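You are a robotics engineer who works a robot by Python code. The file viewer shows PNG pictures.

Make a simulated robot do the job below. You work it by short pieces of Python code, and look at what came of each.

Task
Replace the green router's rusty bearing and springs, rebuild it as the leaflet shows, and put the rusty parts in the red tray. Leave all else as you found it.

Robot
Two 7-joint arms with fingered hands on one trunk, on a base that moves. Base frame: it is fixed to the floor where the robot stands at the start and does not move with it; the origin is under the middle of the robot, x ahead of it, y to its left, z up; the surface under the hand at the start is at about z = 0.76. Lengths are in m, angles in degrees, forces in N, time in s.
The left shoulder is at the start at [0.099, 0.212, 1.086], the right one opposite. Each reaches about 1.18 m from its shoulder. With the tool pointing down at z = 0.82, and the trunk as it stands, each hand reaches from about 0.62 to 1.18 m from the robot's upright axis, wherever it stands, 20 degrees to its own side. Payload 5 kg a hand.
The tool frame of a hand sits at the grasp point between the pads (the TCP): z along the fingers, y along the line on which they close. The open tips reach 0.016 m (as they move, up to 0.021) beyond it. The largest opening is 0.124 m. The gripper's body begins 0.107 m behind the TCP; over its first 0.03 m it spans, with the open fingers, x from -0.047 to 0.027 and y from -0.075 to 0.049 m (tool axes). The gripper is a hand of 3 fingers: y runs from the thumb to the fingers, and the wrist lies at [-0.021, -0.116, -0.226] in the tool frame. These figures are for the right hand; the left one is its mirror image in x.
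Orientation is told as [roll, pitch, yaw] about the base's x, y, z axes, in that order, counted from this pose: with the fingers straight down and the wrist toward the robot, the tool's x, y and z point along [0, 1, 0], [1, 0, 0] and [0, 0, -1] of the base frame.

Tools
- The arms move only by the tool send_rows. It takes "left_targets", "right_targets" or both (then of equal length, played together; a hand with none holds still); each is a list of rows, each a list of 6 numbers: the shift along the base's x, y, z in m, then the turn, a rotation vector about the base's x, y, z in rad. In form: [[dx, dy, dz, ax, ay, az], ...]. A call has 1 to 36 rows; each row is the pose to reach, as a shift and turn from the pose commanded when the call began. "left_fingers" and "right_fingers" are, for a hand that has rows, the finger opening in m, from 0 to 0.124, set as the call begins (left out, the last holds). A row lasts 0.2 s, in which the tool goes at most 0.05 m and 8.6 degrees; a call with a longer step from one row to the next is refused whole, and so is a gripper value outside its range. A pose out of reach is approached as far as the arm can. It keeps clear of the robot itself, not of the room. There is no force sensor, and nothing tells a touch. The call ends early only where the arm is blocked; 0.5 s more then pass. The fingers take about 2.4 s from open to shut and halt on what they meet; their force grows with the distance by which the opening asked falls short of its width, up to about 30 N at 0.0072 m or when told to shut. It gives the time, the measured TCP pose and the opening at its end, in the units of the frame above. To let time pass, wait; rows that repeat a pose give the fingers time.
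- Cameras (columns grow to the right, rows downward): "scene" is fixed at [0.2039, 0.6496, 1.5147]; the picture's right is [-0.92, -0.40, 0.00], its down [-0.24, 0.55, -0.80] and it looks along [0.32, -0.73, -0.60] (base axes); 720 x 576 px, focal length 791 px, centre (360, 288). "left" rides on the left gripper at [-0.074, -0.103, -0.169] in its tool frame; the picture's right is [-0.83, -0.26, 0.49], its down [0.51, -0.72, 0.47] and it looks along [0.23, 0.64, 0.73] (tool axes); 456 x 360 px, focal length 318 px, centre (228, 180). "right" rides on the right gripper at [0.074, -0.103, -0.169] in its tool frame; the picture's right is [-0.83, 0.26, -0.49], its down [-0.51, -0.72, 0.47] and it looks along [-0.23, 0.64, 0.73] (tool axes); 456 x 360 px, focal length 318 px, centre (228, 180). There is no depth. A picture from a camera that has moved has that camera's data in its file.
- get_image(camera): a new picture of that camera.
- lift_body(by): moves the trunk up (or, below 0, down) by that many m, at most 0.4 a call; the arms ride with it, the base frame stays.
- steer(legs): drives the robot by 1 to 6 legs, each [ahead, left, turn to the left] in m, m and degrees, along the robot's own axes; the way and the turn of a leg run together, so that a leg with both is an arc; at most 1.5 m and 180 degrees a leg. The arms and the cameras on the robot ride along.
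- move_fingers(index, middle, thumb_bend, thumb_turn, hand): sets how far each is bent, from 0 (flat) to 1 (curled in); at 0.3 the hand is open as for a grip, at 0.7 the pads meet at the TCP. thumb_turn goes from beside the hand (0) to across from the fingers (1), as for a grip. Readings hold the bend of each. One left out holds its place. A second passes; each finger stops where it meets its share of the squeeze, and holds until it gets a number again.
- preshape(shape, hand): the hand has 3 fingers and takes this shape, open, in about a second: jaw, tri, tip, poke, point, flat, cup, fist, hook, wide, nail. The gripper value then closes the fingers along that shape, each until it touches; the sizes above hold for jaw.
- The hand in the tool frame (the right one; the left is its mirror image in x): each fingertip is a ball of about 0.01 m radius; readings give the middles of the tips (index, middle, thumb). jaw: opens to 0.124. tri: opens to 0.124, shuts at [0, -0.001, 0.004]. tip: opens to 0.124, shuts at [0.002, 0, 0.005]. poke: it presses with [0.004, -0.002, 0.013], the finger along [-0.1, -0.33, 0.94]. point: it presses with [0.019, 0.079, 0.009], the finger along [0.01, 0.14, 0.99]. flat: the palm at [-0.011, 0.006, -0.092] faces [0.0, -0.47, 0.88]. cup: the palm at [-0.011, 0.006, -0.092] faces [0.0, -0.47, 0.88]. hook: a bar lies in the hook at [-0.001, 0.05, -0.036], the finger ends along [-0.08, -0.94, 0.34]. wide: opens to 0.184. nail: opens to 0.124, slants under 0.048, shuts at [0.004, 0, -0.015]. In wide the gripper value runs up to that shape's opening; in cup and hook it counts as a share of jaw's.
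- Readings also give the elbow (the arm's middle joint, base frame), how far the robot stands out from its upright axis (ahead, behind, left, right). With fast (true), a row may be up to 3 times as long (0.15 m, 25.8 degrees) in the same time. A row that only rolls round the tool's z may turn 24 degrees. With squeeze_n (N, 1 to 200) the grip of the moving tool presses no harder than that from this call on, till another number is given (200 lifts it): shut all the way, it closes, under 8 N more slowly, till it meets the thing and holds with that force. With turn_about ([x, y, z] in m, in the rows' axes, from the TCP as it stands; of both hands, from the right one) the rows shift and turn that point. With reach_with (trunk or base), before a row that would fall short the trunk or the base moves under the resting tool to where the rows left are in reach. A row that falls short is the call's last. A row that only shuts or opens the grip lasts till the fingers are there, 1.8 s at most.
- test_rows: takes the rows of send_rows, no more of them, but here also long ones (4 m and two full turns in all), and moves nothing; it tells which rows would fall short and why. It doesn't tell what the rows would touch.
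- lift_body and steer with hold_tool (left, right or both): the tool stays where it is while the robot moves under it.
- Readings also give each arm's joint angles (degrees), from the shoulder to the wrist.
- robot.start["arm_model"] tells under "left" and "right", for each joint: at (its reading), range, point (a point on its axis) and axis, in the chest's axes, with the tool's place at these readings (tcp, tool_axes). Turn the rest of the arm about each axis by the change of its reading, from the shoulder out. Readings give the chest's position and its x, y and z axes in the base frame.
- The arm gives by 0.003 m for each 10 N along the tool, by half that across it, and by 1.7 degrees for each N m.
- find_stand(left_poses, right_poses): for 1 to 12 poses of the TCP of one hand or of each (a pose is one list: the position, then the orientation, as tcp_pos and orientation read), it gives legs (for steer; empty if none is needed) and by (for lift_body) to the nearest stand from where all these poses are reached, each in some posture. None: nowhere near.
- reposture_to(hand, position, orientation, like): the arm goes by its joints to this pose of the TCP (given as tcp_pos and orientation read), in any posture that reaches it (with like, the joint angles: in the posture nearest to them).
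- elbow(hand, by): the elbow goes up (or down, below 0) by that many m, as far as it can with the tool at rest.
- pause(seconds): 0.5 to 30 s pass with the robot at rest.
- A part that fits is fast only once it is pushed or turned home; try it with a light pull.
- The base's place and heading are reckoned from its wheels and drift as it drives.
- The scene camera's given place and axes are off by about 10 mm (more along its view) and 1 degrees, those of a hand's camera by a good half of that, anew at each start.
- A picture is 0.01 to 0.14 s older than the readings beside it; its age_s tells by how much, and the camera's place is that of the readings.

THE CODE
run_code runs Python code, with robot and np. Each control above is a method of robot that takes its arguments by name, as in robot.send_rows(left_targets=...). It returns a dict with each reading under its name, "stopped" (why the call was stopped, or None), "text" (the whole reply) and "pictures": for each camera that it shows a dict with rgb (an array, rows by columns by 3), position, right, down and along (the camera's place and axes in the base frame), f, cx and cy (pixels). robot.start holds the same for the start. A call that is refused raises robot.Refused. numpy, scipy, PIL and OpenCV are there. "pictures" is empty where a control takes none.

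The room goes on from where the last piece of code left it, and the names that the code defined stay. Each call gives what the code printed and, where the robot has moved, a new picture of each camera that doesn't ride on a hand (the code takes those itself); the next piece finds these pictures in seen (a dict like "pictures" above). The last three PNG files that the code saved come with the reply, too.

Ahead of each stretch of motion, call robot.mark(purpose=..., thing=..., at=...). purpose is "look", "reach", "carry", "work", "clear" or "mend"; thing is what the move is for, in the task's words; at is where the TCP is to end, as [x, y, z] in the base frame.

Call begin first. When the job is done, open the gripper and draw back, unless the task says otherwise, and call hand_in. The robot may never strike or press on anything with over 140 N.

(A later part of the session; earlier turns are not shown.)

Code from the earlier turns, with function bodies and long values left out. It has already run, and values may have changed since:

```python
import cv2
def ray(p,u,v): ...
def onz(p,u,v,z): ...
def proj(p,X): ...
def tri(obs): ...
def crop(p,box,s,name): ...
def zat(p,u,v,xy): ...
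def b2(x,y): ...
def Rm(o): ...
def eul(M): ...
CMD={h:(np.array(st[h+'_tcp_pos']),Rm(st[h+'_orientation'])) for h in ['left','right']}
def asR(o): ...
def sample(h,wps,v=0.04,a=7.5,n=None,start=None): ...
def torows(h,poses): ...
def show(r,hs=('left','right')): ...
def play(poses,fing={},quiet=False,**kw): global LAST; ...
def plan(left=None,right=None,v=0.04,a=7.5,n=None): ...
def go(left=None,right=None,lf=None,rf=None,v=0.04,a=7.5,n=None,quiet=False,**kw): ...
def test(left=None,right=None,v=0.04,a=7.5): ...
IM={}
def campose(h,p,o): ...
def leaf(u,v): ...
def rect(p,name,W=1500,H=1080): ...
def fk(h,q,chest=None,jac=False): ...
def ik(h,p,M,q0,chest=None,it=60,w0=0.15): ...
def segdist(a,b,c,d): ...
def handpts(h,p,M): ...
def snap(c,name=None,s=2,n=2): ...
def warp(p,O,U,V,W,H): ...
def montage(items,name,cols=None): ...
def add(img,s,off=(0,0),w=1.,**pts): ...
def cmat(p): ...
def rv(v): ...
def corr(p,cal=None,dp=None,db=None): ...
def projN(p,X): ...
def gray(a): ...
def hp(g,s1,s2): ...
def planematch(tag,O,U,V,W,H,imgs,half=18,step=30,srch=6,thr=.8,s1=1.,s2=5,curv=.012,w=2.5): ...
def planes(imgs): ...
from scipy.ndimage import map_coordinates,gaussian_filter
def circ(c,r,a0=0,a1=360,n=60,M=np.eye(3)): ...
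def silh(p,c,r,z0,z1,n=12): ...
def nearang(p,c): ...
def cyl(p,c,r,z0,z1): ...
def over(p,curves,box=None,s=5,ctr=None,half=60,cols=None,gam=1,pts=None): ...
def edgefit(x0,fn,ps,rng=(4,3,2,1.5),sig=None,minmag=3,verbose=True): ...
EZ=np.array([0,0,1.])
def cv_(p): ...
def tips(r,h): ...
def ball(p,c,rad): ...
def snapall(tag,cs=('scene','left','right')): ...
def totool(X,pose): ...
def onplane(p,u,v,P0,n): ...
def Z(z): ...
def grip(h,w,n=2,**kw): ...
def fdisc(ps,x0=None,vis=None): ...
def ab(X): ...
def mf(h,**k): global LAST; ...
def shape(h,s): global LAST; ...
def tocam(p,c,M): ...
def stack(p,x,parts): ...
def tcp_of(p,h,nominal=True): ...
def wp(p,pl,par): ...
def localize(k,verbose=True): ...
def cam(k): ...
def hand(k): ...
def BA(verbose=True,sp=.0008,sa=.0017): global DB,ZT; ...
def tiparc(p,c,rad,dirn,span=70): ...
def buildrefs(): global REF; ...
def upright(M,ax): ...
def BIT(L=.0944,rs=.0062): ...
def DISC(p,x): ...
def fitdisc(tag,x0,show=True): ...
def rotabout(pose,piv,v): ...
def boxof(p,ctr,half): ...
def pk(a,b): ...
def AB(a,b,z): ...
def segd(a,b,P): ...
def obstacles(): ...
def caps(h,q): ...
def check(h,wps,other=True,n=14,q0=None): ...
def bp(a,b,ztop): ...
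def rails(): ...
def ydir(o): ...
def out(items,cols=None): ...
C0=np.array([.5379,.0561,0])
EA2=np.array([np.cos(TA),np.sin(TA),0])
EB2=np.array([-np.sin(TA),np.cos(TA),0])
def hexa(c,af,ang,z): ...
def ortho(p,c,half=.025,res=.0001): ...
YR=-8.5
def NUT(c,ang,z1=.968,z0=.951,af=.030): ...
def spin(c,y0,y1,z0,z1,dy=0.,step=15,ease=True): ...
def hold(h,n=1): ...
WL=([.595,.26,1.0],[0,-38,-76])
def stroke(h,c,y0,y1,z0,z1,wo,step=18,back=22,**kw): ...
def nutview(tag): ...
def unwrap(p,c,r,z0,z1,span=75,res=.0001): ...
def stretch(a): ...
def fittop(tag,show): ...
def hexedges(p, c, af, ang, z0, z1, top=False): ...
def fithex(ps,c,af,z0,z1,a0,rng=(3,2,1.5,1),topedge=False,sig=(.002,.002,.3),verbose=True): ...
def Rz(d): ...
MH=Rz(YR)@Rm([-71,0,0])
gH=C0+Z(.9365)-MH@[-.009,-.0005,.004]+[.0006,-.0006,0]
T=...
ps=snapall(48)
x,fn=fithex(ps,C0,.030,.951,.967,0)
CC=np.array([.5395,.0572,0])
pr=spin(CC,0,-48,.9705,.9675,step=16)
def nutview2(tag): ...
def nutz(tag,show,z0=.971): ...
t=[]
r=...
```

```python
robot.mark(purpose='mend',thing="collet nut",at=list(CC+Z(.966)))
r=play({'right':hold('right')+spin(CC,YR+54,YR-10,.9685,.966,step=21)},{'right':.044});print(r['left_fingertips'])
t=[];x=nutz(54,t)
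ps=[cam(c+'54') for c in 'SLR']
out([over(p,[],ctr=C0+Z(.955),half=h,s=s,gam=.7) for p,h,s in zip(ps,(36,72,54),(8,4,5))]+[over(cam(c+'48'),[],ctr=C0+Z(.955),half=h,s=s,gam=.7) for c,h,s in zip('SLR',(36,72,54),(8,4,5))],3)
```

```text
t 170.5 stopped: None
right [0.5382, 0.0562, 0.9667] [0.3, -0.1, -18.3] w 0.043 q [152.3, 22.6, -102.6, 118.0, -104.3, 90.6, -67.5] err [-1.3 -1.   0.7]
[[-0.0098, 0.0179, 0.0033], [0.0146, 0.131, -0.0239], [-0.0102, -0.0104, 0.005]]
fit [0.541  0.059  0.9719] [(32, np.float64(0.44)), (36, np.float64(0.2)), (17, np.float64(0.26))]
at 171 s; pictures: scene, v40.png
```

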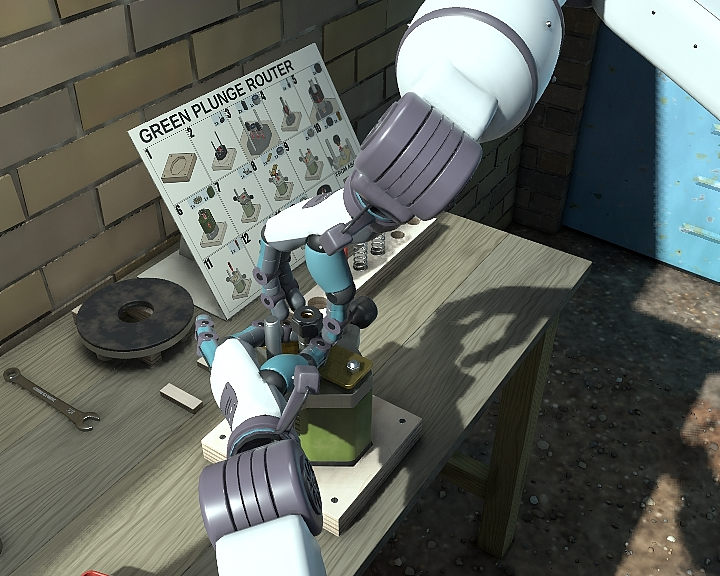

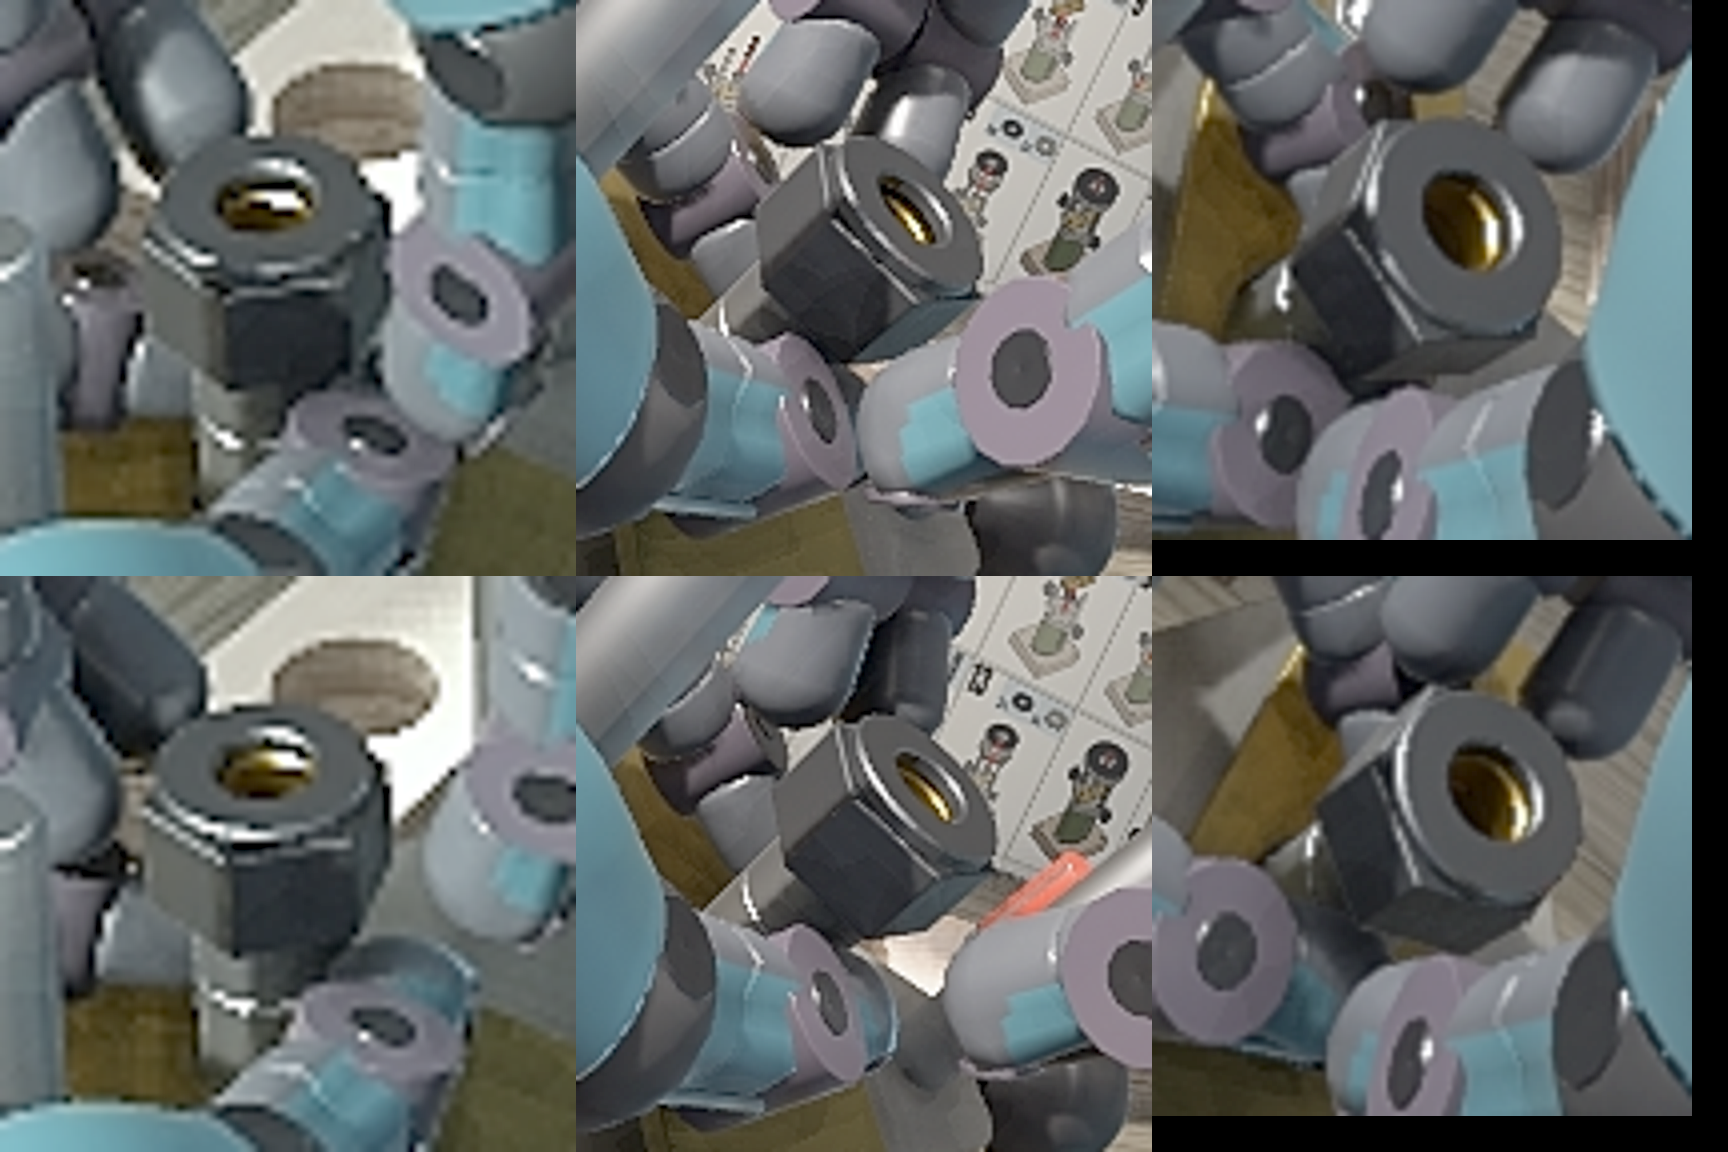

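```python
def hexscore(ps,c,af,z0,z1,angs,top=False):
    G=[gaussian_filter(np.sqrt(p['rgb'].astype(float).mean(2))*16,.6) for p in ps];sc=[]
    for a0 in angs:
        tot=0
        for p,g in zip(ps,G):
            d=p['position'][:2]-np.array(c[:2]);d/=np.linalg.norm(d)
            v=[np.cos(np.radians(a0+60+60*i))*d[0]+np.sin(np.radians(a0+60+60*i))*d[1]>.1 for i in range(6)]
            V0=hexa(c,af,a0,z0);V1=hexa(c,af,a0,z1);t=np.linspace(.15,.85,8)[:,None];cs=[]
            for i in range(6):
                if v[i]: cs.append(V0[i]+t*(V0[i+1]-V0[i]))
                elif top: cs.append(V1[i]+t*(V1[i+1]-V1[i]))
                if v[i] and v[i-1]: cs.append(V0[i]+t*(V1[i]-V0[i]))
            m=[]
            for cc in cs:
                uv=projN(p,cc);tn=uv[-1]-uv[0];n=np.array([-tn[1],tn[0]])/np.linalg.norm(tn)
                f=lambda s:map_coordinates(g,(uv+s*n-.5).T[::-1],order=1)
                m.append(min(abs(np.mean(f(.9)-f(-.9))),25))
            tot+=np.mean(m)
        sc.append(tot)
    return np.array(sc)
t=[]
for k in [48,49,50,51,52,53,54]:
    t.append(over(cam('S%d'%k),[],box=(288,298,332,348),s=6,gam=.6))
for k in [48,49,50,51,52,53,54]:
    t.append(over(cam('L%d'%k),[],box=(180,155,268,255),s=3,gam=.6))
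out(t,7)
for k in [48,49,50,51,52,53,54]:
    l=IM['L%d'%k]['last'];print(k,l['left_fingertips'][0],l['left_fingertips'][2],l['left_bend'],l['left_tcp_pos'],l['right_orientation'])
```

```text
48 [-0.0088, 0.0208, 0.0054] [-0.009, -0.0149, 0.0046] [0.63, 0.0, 0.74, 0.97] [0.5378, 0.0628, 0.9288] [0.0, -0.1, -0.1]
49 [-0.0087, 0.0222, 0.005] [-0.009, -0.0134, 0.0051] [0.62, 0.0, 0.76, 0.98] [0.5361, 0.0616, 0.9282] [0.3, 0.0, -47.8]
50 [-0.0087, 0.0222, 0.005] [-0.01, -0.0126, 0.0048] [0.62, 0.0, 0.76, 0.97] [0.5362, 0.0616, 0.9281] [-0.2, -0.2, -27.7]
51 [-0.0087, 0.0222, 0.005] [-0.0088, -0.0126, 0.0053] [0.62, 0.0, 0.76, 0.97] [0.5363, 0.0618, 0.9282] [-0.2, 0.0, 45.7]
52 [-0.0087, 0.0222, 0.005] [-0.0088, -0.0126, 0.0053] [0.62, 0.0, 0.77, 0.98] [0.5362, 0.0617, 0.9281] [-0.9, -0.5, 45.8]
53 [-0.008, 0.0146, 0.0035] [-0.009, -0.0147, 0.0047] [0.69, 0.0, 0.72, 0.97] [0.5375, 0.0603, 0.9294] [-0.9, -0.7, 46.0]
54 [-0.0098, 0.0179, 0.0033] [-0.0102, -0.0104, 0.005] [0.66, 0.0, 0.79, 0.97] [0.5361, 0.0607, 0.9276] [0.3, -0.1, -18.3]
at 171 s; pictures: v41.png
```

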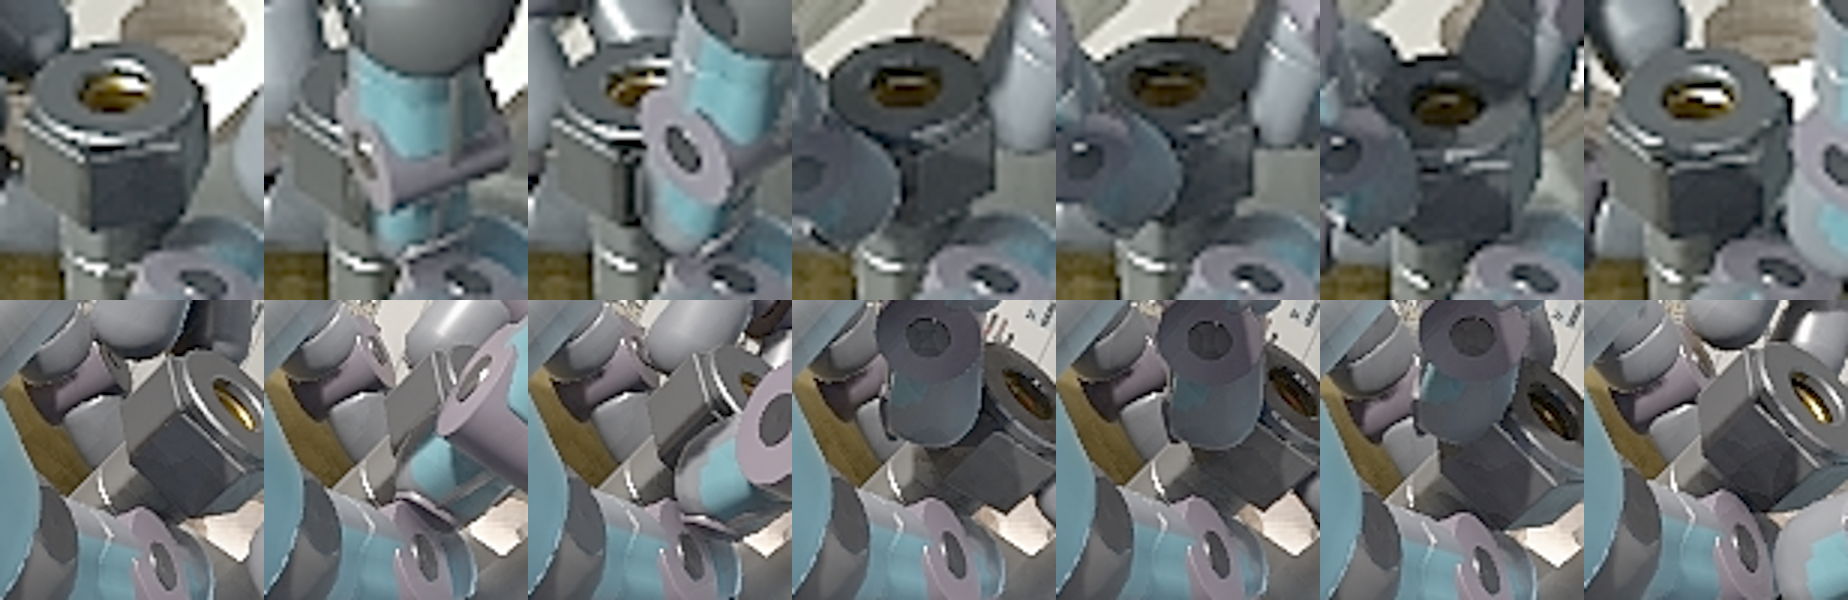

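```python
def sideview(p,c,z0=.925,z1=.978,w=.022,res=.0001,off=0.):
    a=np.radians(nearang(p,c));d=np.array([np.cos(a),np.sin(a),0]);u=np.array([-d[1],d[0],0])
    im=warp(p,np.r_[c[:2],z1]-u*w+d*off,u*res,-EZ*res,int(2*w/res),int((z1-z0)/res))[0]
    im=(255*(im/255.)**.6).astype('u1')
    for z in np.arange(np.ceil(z0*200)/200,z1,.005):
        y=int((z1-z)/res);cv2.line(im,(0,y),(25,y),(255,255,0),1);cv2.putText(im,'%.3f'%z,(27,y+4),0,.35,(255,255,0))
    return im
out([sideview(cam(k),c,off=.012) for k,c in [('L47',[.5385,.056]),('L48',[.5415,.055]),('L51',[.5408,.0565]),('L54',[.541,.059])]],4)
```

```text
at 171 s; pictures: v42.png
```

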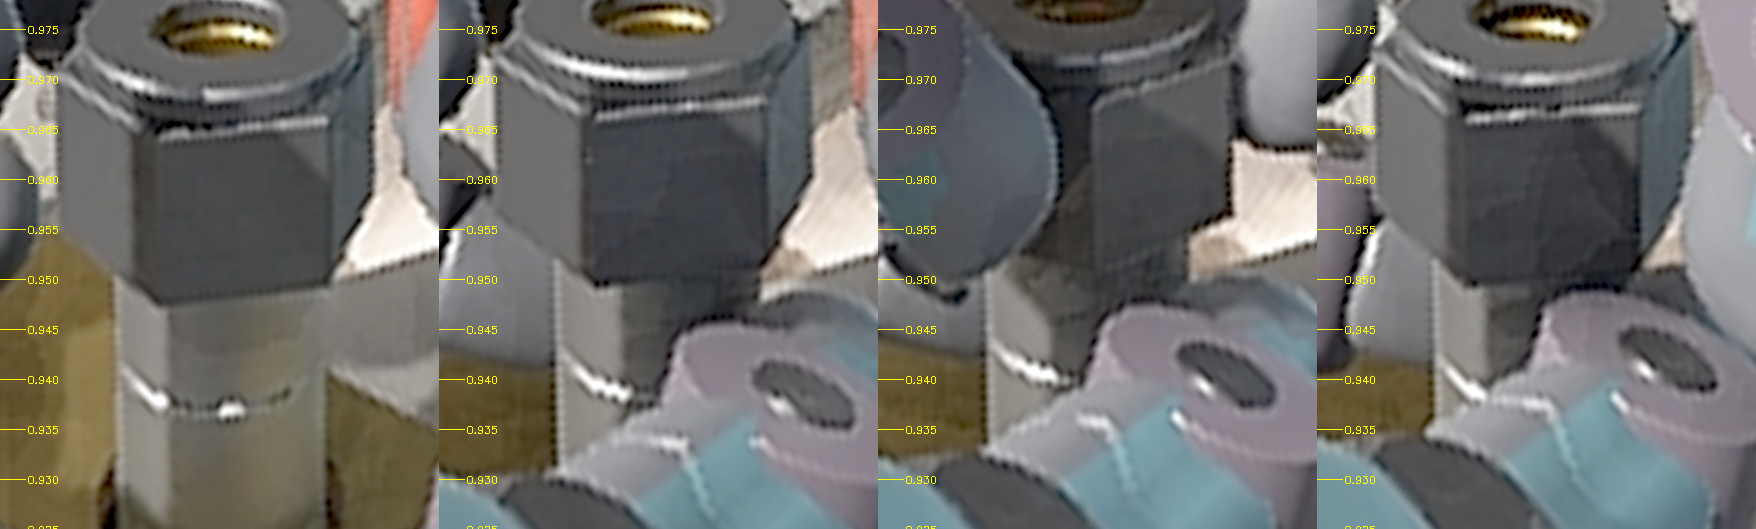

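```python
def sv(k,c): 
    p=cam(k);a=np.radians(nearang(p,c));d=np.array([np.cos(a),np.sin(a),0]);u=np.array([-d[1],d[0],0])
    return gray(warp(p,np.r_[c[:2],.982]-u*.024+d*.012,u*.0001,-EZ*.0001,480,570)[0])
def shift(A,B,box,m=35):
    x0,y0,x1,y1=box;f=lambda g:cv2.GaussianBlur(np.sqrt(g),(0,0),3)-cv2.GaussianBlur(np.sqrt(g),(0,0),14)
    c=cv2.matchTemplate(f(B)[y0-m:y1+m,x0-m:x1+m],f(A)[y0:y1,x0:x1],cv2.TM_CCOEFF_NORMED);j,i=np.unravel_index(c.argmax(),c.shape);return (i-m)/10,-(j-m)/10,round(float(c.max()),2)
snap('left','L54b',0,n=10)
A=sv('L48',[.5415,.055])
for k,c in [('L47',[.5385,.056]),('L54b',[.541,.059])]:
    B=sv(k,c);print(k,'nut top',shift(A,B,(110,60,360,180)),'nut low',shift(A,B,(90,270,230,345)),'groove',shift(A,B,(125,375,205,455)))
```

```text
L47 nut top (np.float64(0.5), np.float64(-1.9), 0.78) nut low (np.float64(-0.2), np.float64(-1.7), 0.72) groove (np.float64(-0.3), np.float64(-1.5), 0.58)
L54b nut top (np.float64(0.0), np.float64(-0.4), 0.68) nut low (np.float64(-0.4), np.float64(0.0), 0.79) groove (np.float64(0.0), np.float64(-0.7), 0.78)
at 171 s; pictures: none, as the robot has not moved
```

```python
robot.mark(purpose='mend',thing="spindle",at=list(gH))
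r=mf('left',index=.58,thumb_bend=.6)
gH2=gH+Z(-.0022)+.001*EB2-.002*EA2
r=go(left=[(gH2,MH,.003)])
r=mf('left',index=.8,thumb_bend=.8);T=tips(r,'left')-C0;print(ab(T[0]),ab(T[2]))
t=[];x=nutz(55,t);ps=[cam(c+'55') for c in 'SLR']
angs=np.arange(-30,30,1.5);sc=hexscore(ps,x,.030,.9495,.967,angs);print('hex',angs[sc.argmax()])
out(t+[over(p,[hexa(x,.03,angs[sc.argmax()],.9495)],ctr=C0+Z(.957),half=h,s=s,gam=.7) for p,h,s in zip(ps,(30,60,42),(6,3,4))],3)
```

```text
left t 171.8 w 0.0448 [0.56, 0.0, 0.6, 0.96] tips [[-0.0082, 0.031, 0.0053], [0.0146, 0.131, -0.0239], [-0.0095, -0.0286, 0.0043]] err [-0.5 -0.2 -0.9] [-70.9, 0.0, -8.3] None
t 172.5 stopped: None
left [0.537, 0.0623, 0.928] [-70.9, 0.0, -8.4] w 0.0438 q [73.1, 59.7, -40.6, 124.4, 86.9, -29.7, 61.3] err [-1.2 -1.   0.9]
left t 173.8 w 0.0207 [0.61, 0.0, 0.69, 0.96] tips [[-0.0126, 0.0232, 0.0045], [0.0146, 0.131, -0.0239], [-0.0112, -0.0127, 0.0031]] err [-2.5 -0.3 -2.1] [-70.8, 0.0, -8.4] None
[ 0.0201 -0.0012  0.9354] [-0.0159 -0.0006  0.9346]
fit [0.5419 0.0558 0.9712] [(39, np.float64(0.25)), (25, np.float64(0.41)), (36, np.float64(0.26))]
hex 10.5
at 174 s; pictures: scene, v43.png
```

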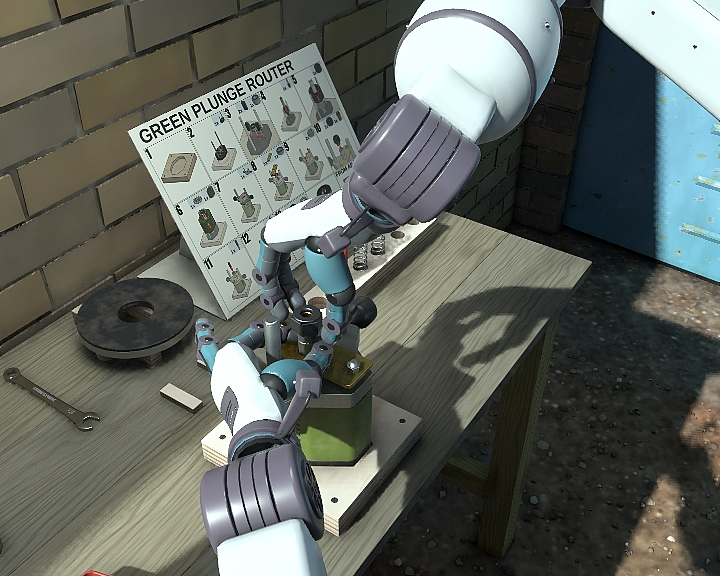

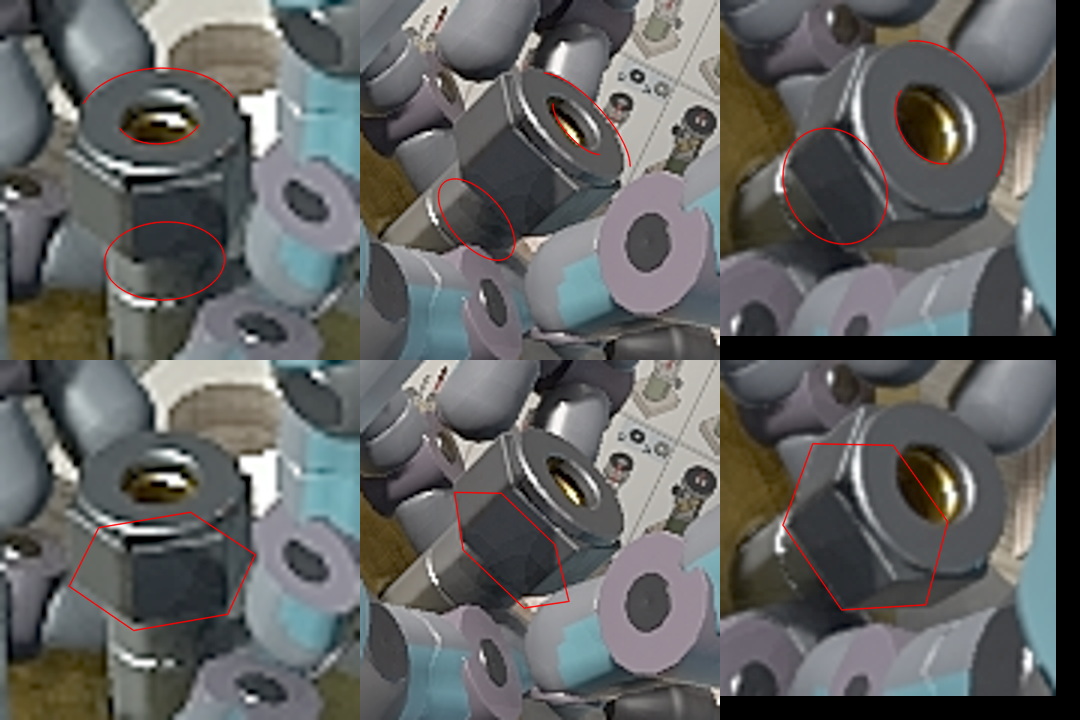

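```python
CC=np.array([.5415,.0568,0]);ZC=.9628
robot.mark(purpose='work',thing="collet nut",at=list(CC+Z(ZC)))
r=play({'right':spin(CC,YR-10,10.5,.966,ZC,step=12)},quiet=True)
r=play({'right':hold('right')+spin(CC,10.5,43,ZC,ZC,step=8)},{'right':0.});print(r['right_fingertips'],r['left_fingertips'])
def gap(tag):
    snapall(tag);return sideview(cam('L%s'%tag),[.5415,.056],off=.012,z1=.982)
t=[gap(56)]
for i in range(3):
    r=stroke('right',CC,-17,43,ZC,ZC+.0003,.043,step=12,back=20);print(r['left_fingertips'],r['left_orientation'])
    if r['stopped']: break
    t.append(gap(57+i))
out(t,4)
```

```text
Traceback (most recent call last):
  File "code77", line 4, in <module>
    r=play({'right':spin(CC,YR-10,10.5,.966,ZC,step=12)},quiet=True)
  File "code4", line 40, in play
    r=robot.send_rows(**args); LAST=r
Refused: row 1 steps farther than a row can; nothing moved
at 174 s; pictures: scene
```

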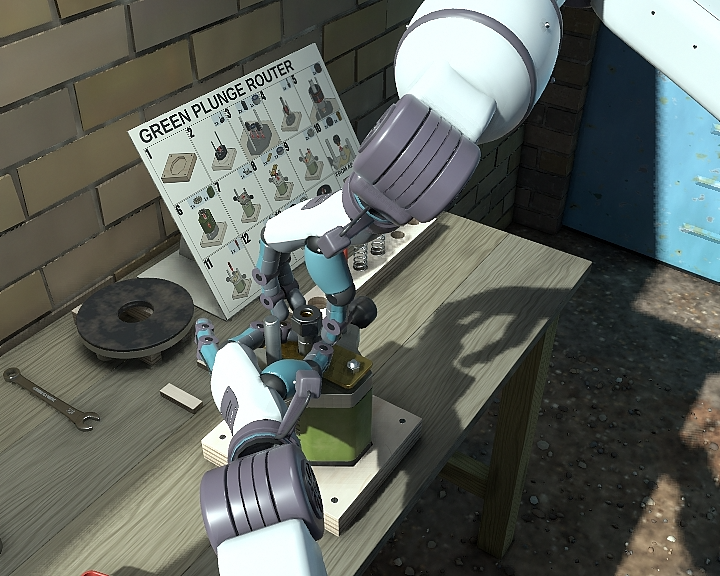

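```python
r=go(right=[(CC+Z(ZC),[0,0,10.5])],a=8,quiet=True)
r=play({'right':hold('right')+spin(CC,10.5,43,ZC,ZC,step=8)},{'right':0.});print(r['right_fingertips'],r['left_fingertips'])
def gap(tag):
    snapall(tag);return sideview(cam('L%s'%tag),[.5415,.056],off=.012,z1=.982)
t=[gap(56)]
for i in range(3):
    r=stroke('right',CC,-17,43,ZC,ZC+.0003,.043,step=12,back=20);print(r['left_fingertips'],r['left_orientation'])
    if r['stopped']: break
    t.append(gap(57+i))
out(t,4)
```

```text
t 177.6 stopped: None
right [0.5418, 0.0551, 0.963] [0.0, -0.3, 43.1] w 0.0228 q [145.8, 36.8, -98.7, 118.8, -100.7, 56.9, -134.2] err [ 0.3 -1.7  0.2]
[[0.0126, 0.0224, 0.0034], [-0.0135, 0.0174, 0.0033], [-0.0004, -0.0221, 0.0031]] [[-0.0126, 0.0232, 0.0045], [0.0146, 0.131, -0.0239], [-0.0112, -0.0127, 0.0031]]
t 182.5 w 0.0222 [0.0, -0.1, 43.1] err [-1.8 -2.5  1.5] [[0.0121, 0.0217, 0.0049], [-0.0132, 0.0189, 0.0033], [-0.0015, -0.0199, 0.0028]] None
[[-0.0126, 0.0232, 0.0045], [0.0146, 0.131, -0.0239], [-0.0112, -0.0127, 0.0031]] [-70.7, 0.0, -8.4]
t 187.3 w 0.0235 [-0.1, -0.1, 43.3] err [ 0.  -1.7  0.6] [[0.0121, 0.0219, 0.0029], [-0.0135, 0.019, 0.0046], [-0.0005, -0.0211, 0.003]] None
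[[-0.0126, 0.0232, 0.0045], [0.0146, 0.131, -0.0239], [-0.0123, -0.0121, 0.0028]] [-70.8, 0.0, -8.4]
t 192.6 w 0.0229 [-0.2, -0.3, 42.9] err [ 1.1 -2.3  2.1] [[0.0115, 0.0219, 0.0038], [-0.0119, 0.0171, 0.0035], [-0.0003, -0.0213, 0.0033]] None
[[-0.0126, 0.0232, 0.0045], [0.0146, 0.131, -0.0239], [-0.0123, -0.0121, 0.0028]] [-70.8, -0.1, -8.4]
at 193 s; pictures: scene, v44.png
```

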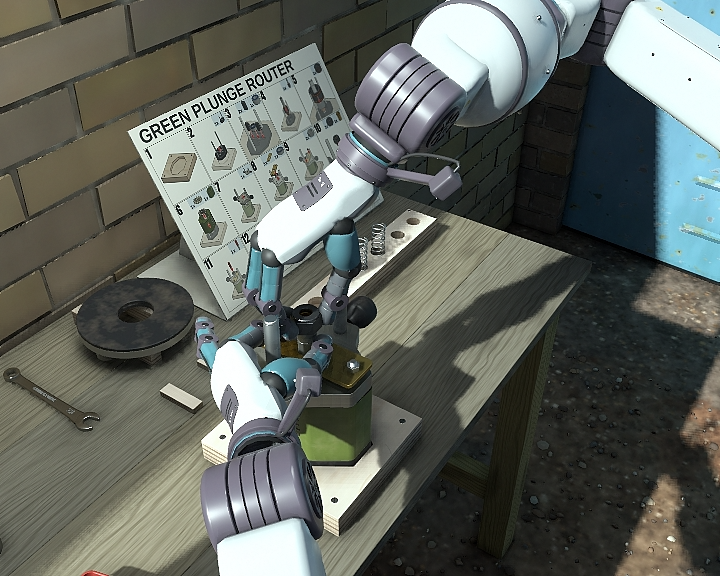

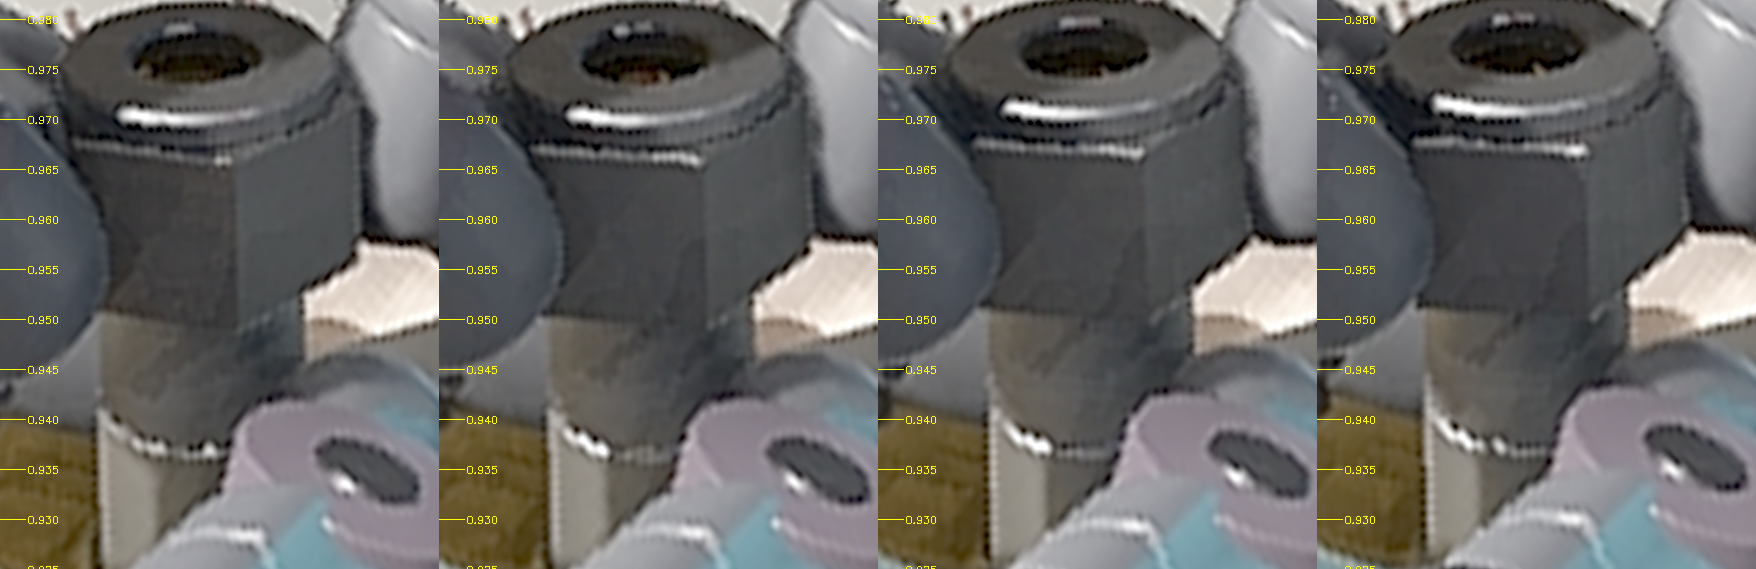

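```python
def topz(tag,z0,c=(.5415,.056)):
    p=cam('L%s'%tag);im=gray(sideview(p,list(c),off=.012,z1=.99))
    # top of the nut: centroid of the dark bore
    g=cv2.GaussianBlur(im[:220,120:280],(0,0),1);k=np.zeros((34,110),'f4');cv2.ellipse(k,(55,17),(55,17),0,0,360,1,-1)
    c=cv2.filter2D(g,-1,k/k.sum());c=c[20:-20,55:-55];j,i=np.unravel_index(c.argmin(),c.shape);return .99-(j+20)*.0001-.005
print([round(topz(k,0),4) for k in(56,57,58,59)])
t=[];zc=.9648;cnt=60
for i in range(3):
    r=stroke('right',CC,YR-52,YR+54,zc,zc+.0028,.043,step=15,back=21);print(r['left_fingertips'],r['left_orientation'])
    if r['stopped']: break
    t.append(gap(cnt));z=topz(cnt,0);print(round(z,4));cnt+=1;zc+=.0004
    if z>.9735+.0005*i: break
out(t,4)
```

```text
[np.float64(0.9716), np.float64(0.9711), np.float64(0.9712), np.float64(0.9716)]
t 198.2 w 0.0214 [-0.1, 0.1, 45.7] err [ 1.2 -1.   0.1] [[0.0131, 0.0188, 0.0039], [-0.013, 0.0185, 0.0053], [0.0031, -0.0204, 0.0026]] None
[[-0.0126, 0.0232, 0.0045], [0.0146, 0.131, -0.0239], [-0.012, -0.0109, 0.0028]] [-70.8, -0.1, -8.3]
0.9743
at 198 s; pictures: scene, v45.png
```

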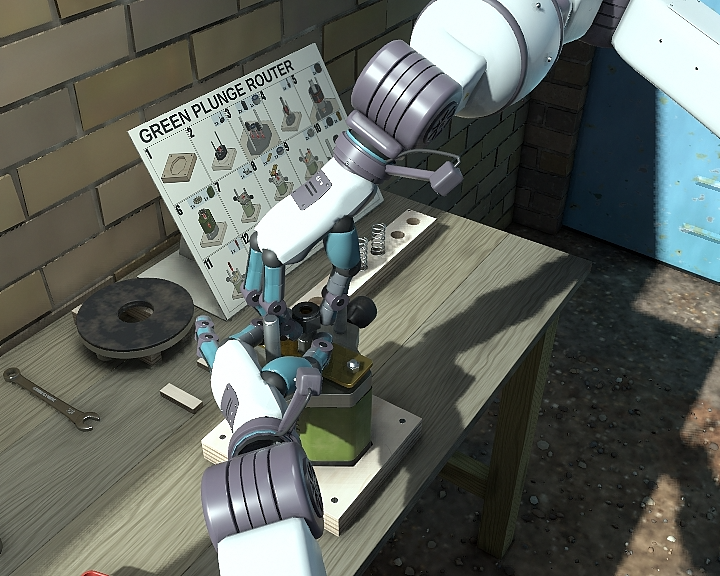

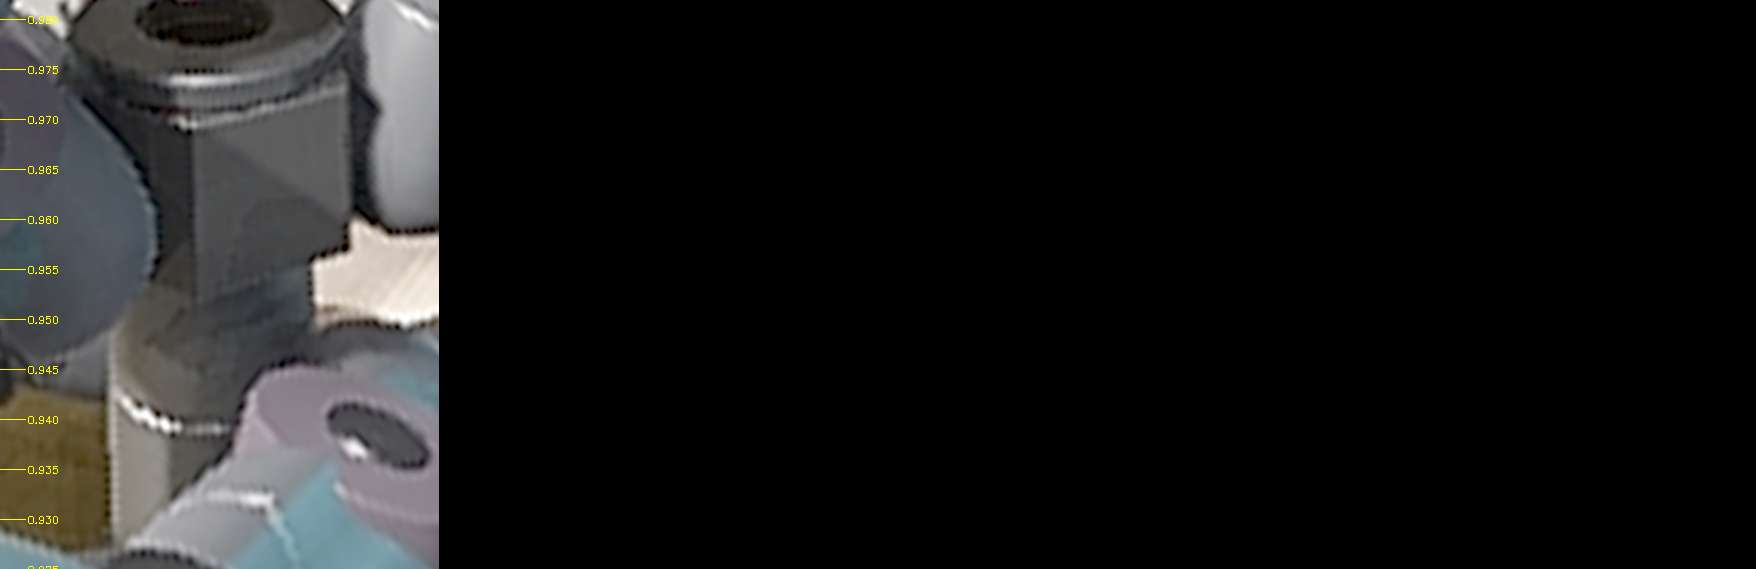

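```python
def svg(tag,z1=.996):
    p=cam('L%s'%tag);c=[.5415,.056];a=np.radians(nearang(p,c));d=np.array([np.cos(a),np.sin(a),0]);u=np.array([-d[1],d[0],0])
    g=np.sqrt(gray(warp(p,np.r_[c,z1]-u*.026+d*.012,u*.0001,-EZ*.0001,520,720)[0]));return cv2.GaussianBlur(g,(0,0),4)-cv2.GaussianBlur(g,(0,0),20)
A=svg(59);Ttop=A[150:255,150:340];Tgr=A[555:615,135:250]
def gapm(tag):
    B=svg(tag);c1=cv2.matchTemplate(B[0:330,90:400],Ttop,cv2.TM_CCOEFF_NORMED);c2=cv2.matchTemplate(B[500:660,85:300],Tgr,cv2.TM_CCOEFF_NORMED)
    j1=np.unravel_index(c1.argmax(),c1.shape)[0];j2=np.unravel_index(c2.argmax(),c2.shape)[0]
    return round(((150-j1)-(55-j2))/10,1),round(float(c1.max()),2),round(float(c2.max()),2)
print([gapm(k) for k in(47,48,54,56,57,58,59,60)])
t=[]
for i in range(4):
    r=stroke('right',CC,YR-52,YR+54,zc,zc+.0035,.043,step=15,back=21)
    if r['stopped']: break
    t.append(gap(cnt));g=gapm(cnt);print(g,r['left_fingertips']);cnt+=1;zc+=.0004
    if g[0]>1.9+.45*i or min(g[1:])<.5: break
out(t)
```

```text
[(np.float64(-2.1), 0.42, 0.71), (np.float64(-2.3), 0.54, 0.69), (np.float64(0.0), 0.38, 0.74), (np.float64(-0.5), 0.93, 0.75), (np.float64(-0.3), 0.93, 0.86), (np.float64(0.0), 0.96, 0.85), (np.float64(0.0), 1.0, 1.0), (np.float64(0.7), 0.72, 0.87)]
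t 204.3 w 0.0151 [-0.2, -0.5, 45.9] err [ 2.1 -1.6 -1.3] [[0.0141, 0.0177, 0.0059], [-0.0123, 0.0136, 0.0052], [0.0003, -0.0254, 0.0036]] None
(np.float64(0.8), 0.72, 0.82) [[-0.0129, 0.022, 0.0043], [0.0146, 0.131, -0.0239], [-0.0121, -0.0127, 0.0039]]
t 210.1 w 0.0168 [-0.1, -0.1, 45.6] err [ 1.1 -1.8  0.1] [[0.0136, 0.0177, 0.0054], [-0.0131, 0.0137, 0.0031], [-0.0006, -0.0175, 0.0016]] None
(np.float64(1.7), 0.71, 0.85) [[-0.0129, 0.022, 0.0043], [0.0146, 0.131, -0.0239], [-0.0124, -0.0113, 0.0026]]
t 216.0 w 0.0176 [0.0, -0.4, 46.0] err [ 1.5 -0.9 -0.4] [[0.0141, 0.0189, 0.0055], [-0.0144, 0.0153, 0.0036], [-0.0026, -0.0217, 0.0029]] None
(np.float64(2.1), 0.71, 0.88) [[-0.0129, 0.022, 0.0043], [0.0146, 0.131, -0.0239], [-0.0118, -0.0123, 0.0035]]
t 221.8 w 0.0143 [-0.2, -0.1, 45.9] err [ 0.1 -1.1 -0.9] [[0.0123, 0.0163, 0.0047], [-0.0139, 0.0136, 0.0046], [0.001, -0.0173, 0.0021]] None
(np.float64(2.5), 0.5, 0.79) [[-0.0116, 0.0213, 0.0043], [0.0146, 0.131, -0.0239], [-0.0129, -0.01, 0.003]]
at 222 s; pictures: scene, v46.png
```

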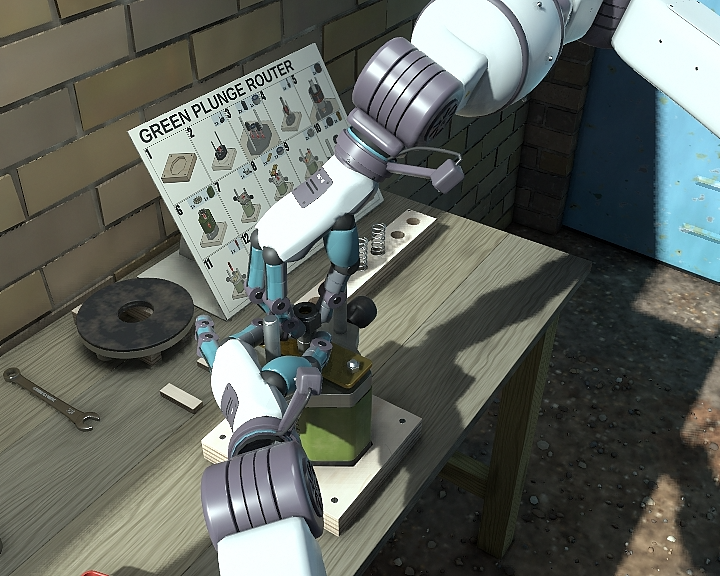

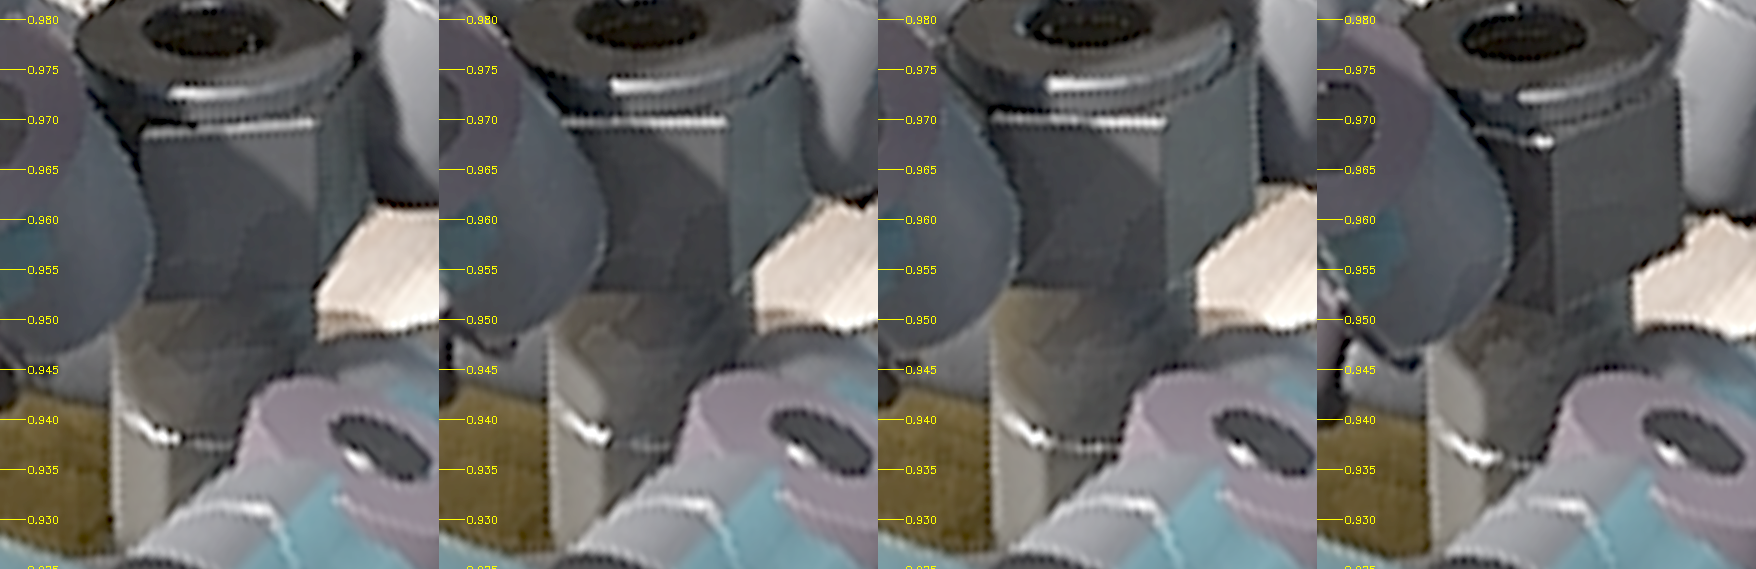

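```python
def hexnow(tag,z0,c=(.5415,.056)):
    angs=np.arange(-30,30,2.);best=None
    for dx in(-.001,0,.001):
        for dy in(-.001,0,.001):
            sc=hexscore([cam('L%s'%tag),cam('S%s'%tag)],[c[0]+dx,c[1]+dy],.030,z0,z0+.0175,angs)
            if best is None or sc.max()>best[0]: best=(sc.max(),angs[sc.argmax()],dx,dy)
    return best
print([hexnow(k,z) for k,z in[(55,.9495),(59,.951),(61,.9525),(62,.953),(63,.953),(64,.952)]])
a=hexnow(64,.952)[1];y0=(a+60.5)%60-60.5;print(y0)
zc=.9645
r=stroke('right',CC,y0,43,zc,zc+.0004,.044,step=14,back=21)
t=[gap(cnt)];print(gapm(cnt));cnt+=1
r=go(right=[(CMD['right'][0]+Z(.005),None,.0025)]);print(r['right_fingertips'])
t+=[gap(cnt)];print(gapm(cnt));cnt+=1
out(t)
```

```text
[(np.float64(29.079493999982468), np.float64(10.0), 0.001, -0.001), (np.float64(20.637380767486825), np.float64(12.0), 0.001, 0.001), (np.float64(22.39366060528294), np.float64(16.0), 0.001, 0.001), (np.float64(19.70834794175599), np.float64(18.0), 0.001, 0.001), (np.float64(22.593086932613062), np.float64(10.0), 0.001, 0.001), (np.float64(26.391827546302242), np.float64(22.0), 0, -0.001)]
-38.0
t 227.9 w 0.0137 [-0.1, -0.4, 43.1] err [ 2.1 -3.7  0. ] [[0.0125, 0.0186, 0.0046], [-0.0135, 0.0105, 0.0028], [-0.0027, -0.015, 0.0023]] None
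(np.float64(2.2), 0.95, 0.78)
t 229.1 stopped: None
right [0.5422, 0.0531, 0.9694] [0.0, -0.1, 43.2] w 0.0114 q [144.2, 37.1, -93.2, 118.3, -99.4, 61.5, -136.1] err [ 0.7 -3.7 -0.5]
[[0.0139, 0.0191, 0.0049], [-0.0116, 0.0084, 0.0025], [-0.0027, -0.015, 0.0023]]
(np.float64(4.5), 0.89, 0.81)
at 229 s; pictures: scene, v47.png
```

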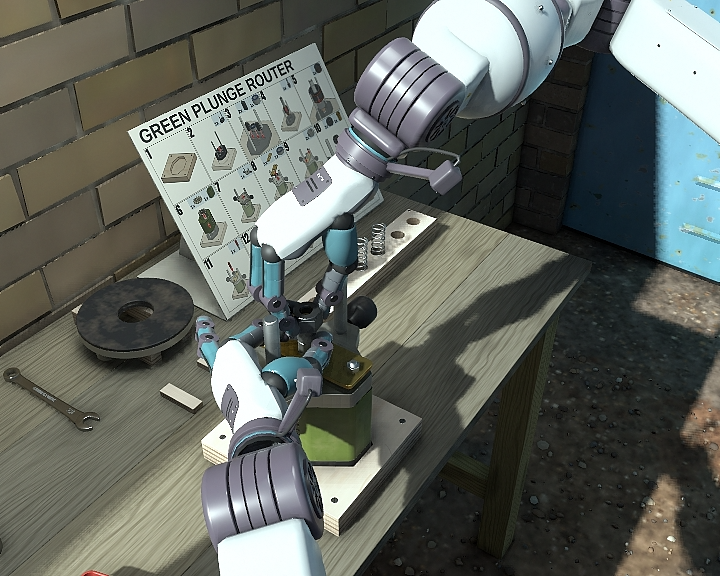

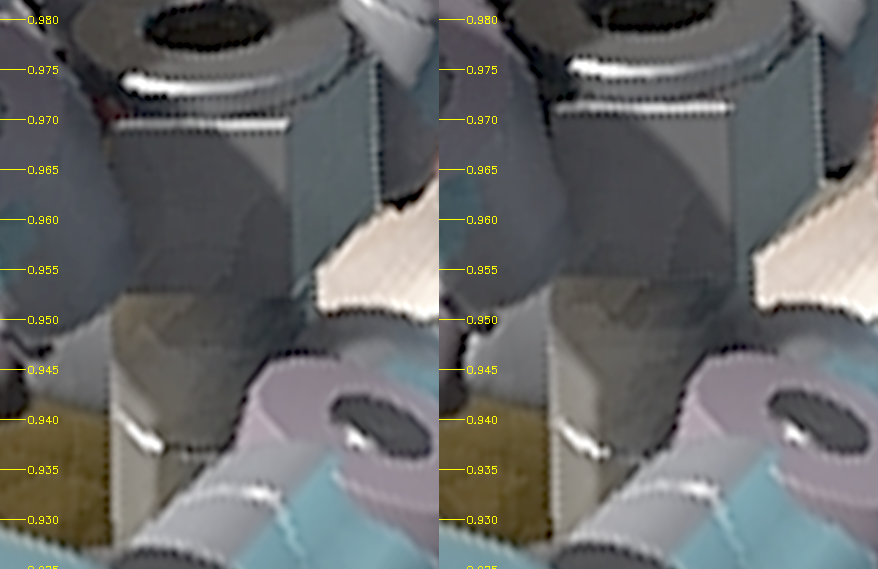

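```python
robot.mark(purpose='mend',thing="collet nut",at=list(CC+Z(.966)))
r=go(right=[(CMD['right'][0]-Z(.003),None,.003)],quiet=True)
r=grip('right',.046,n=1)
robot.mark(purpose='clear',thing="spindle",at=list(WL[0]))
r=mf('left',index=.5,thumb_bend=.5)
WL=([.59,.235,1.01],[0,-36,-76])
wl=[(gH+.04*EB2+Z(.012),MH,.015),(gH-.115*MH[:,2],MH,.03),WL]
pl=plan(left=wl);N=len(pl['left']);pl['right']=sample('right',[(C0+[0,.001,.9675],[0,0,0])],n=N)
r=play(pl)
t=[];snapall(70);[localize(k,False) for k in('L70','R70')];ps=[cam(c+'70') for c in 'SLR']
def fn(x,p):
    a=nearang(p,x);return [circ(x[:3],.0143,a+110,a+250,24),circ(x[:3],.0075,a-70,a+70,16)]
x=edgefit([*C0[:2],.975],fn,ps,rng=(3,2.5,2,1.5,1))
angs=np.arange(-30,30,1.5);sc=hexscore(ps,x,.030,.9535,.971,angs);ah=angs[sc.argmax()];print('hex',ah,hand('R70')[0]-CMD['right'][0])
out([over(p,fn(x,p)+[hexa(x,.03,ah,.9535)],ctr=C0+Z(.957),half=h,s=s,gam=.7) for p,h,s in zip(ps,(36,36,54),(6,6,4))],3)
```

```text
right t 231.2 w 0.0481 tips [[0.0128, 0.0329, 0.0056], [-0.0122, 0.0335, 0.0031], [0.0004, -0.0337, 0.0039]] err [-1.5 -3.6  0.2] [0.1, -0.1, 43.2] None
left t 232.5 w 0.0667 [0.5, 0.0, 0.52, 0.95] tips [[-0.01, 0.0399, 0.0056], [0.0146, 0.131, -0.0239], [-0.0104, -0.0414, 0.0041]] err [-1.9 -1.   1.2] [-71.1, 0.1, -8.3] None
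t 236.6 stopped: None
left [0.5877, 0.2341, 1.008] [-0.2, -36.0, -76.0] w 0.0692 q [79.1, 52.5, -15.6, 103.4, 118.3, -71.6, -41.7] err [-2.3 -0.9 -2. ]
right [0.5379, 0.0564, 0.9667] [0.2, -0.1, 0.3] w 0.0465 q [147.9, 28.3, -96.6, 120.8, -109.4, 84.9, -86.1] err [ 0.  -0.7 -0.8]
fit [0.5396 0.0572 0.9764] [(34, np.float64(0.48)), (35, np.float64(0.19)), (37, np.float64(0.36))]
hex 9.0 [-0.     -0.0003 -0.0006]
at 237 s; pictures: scene, v48.png
```

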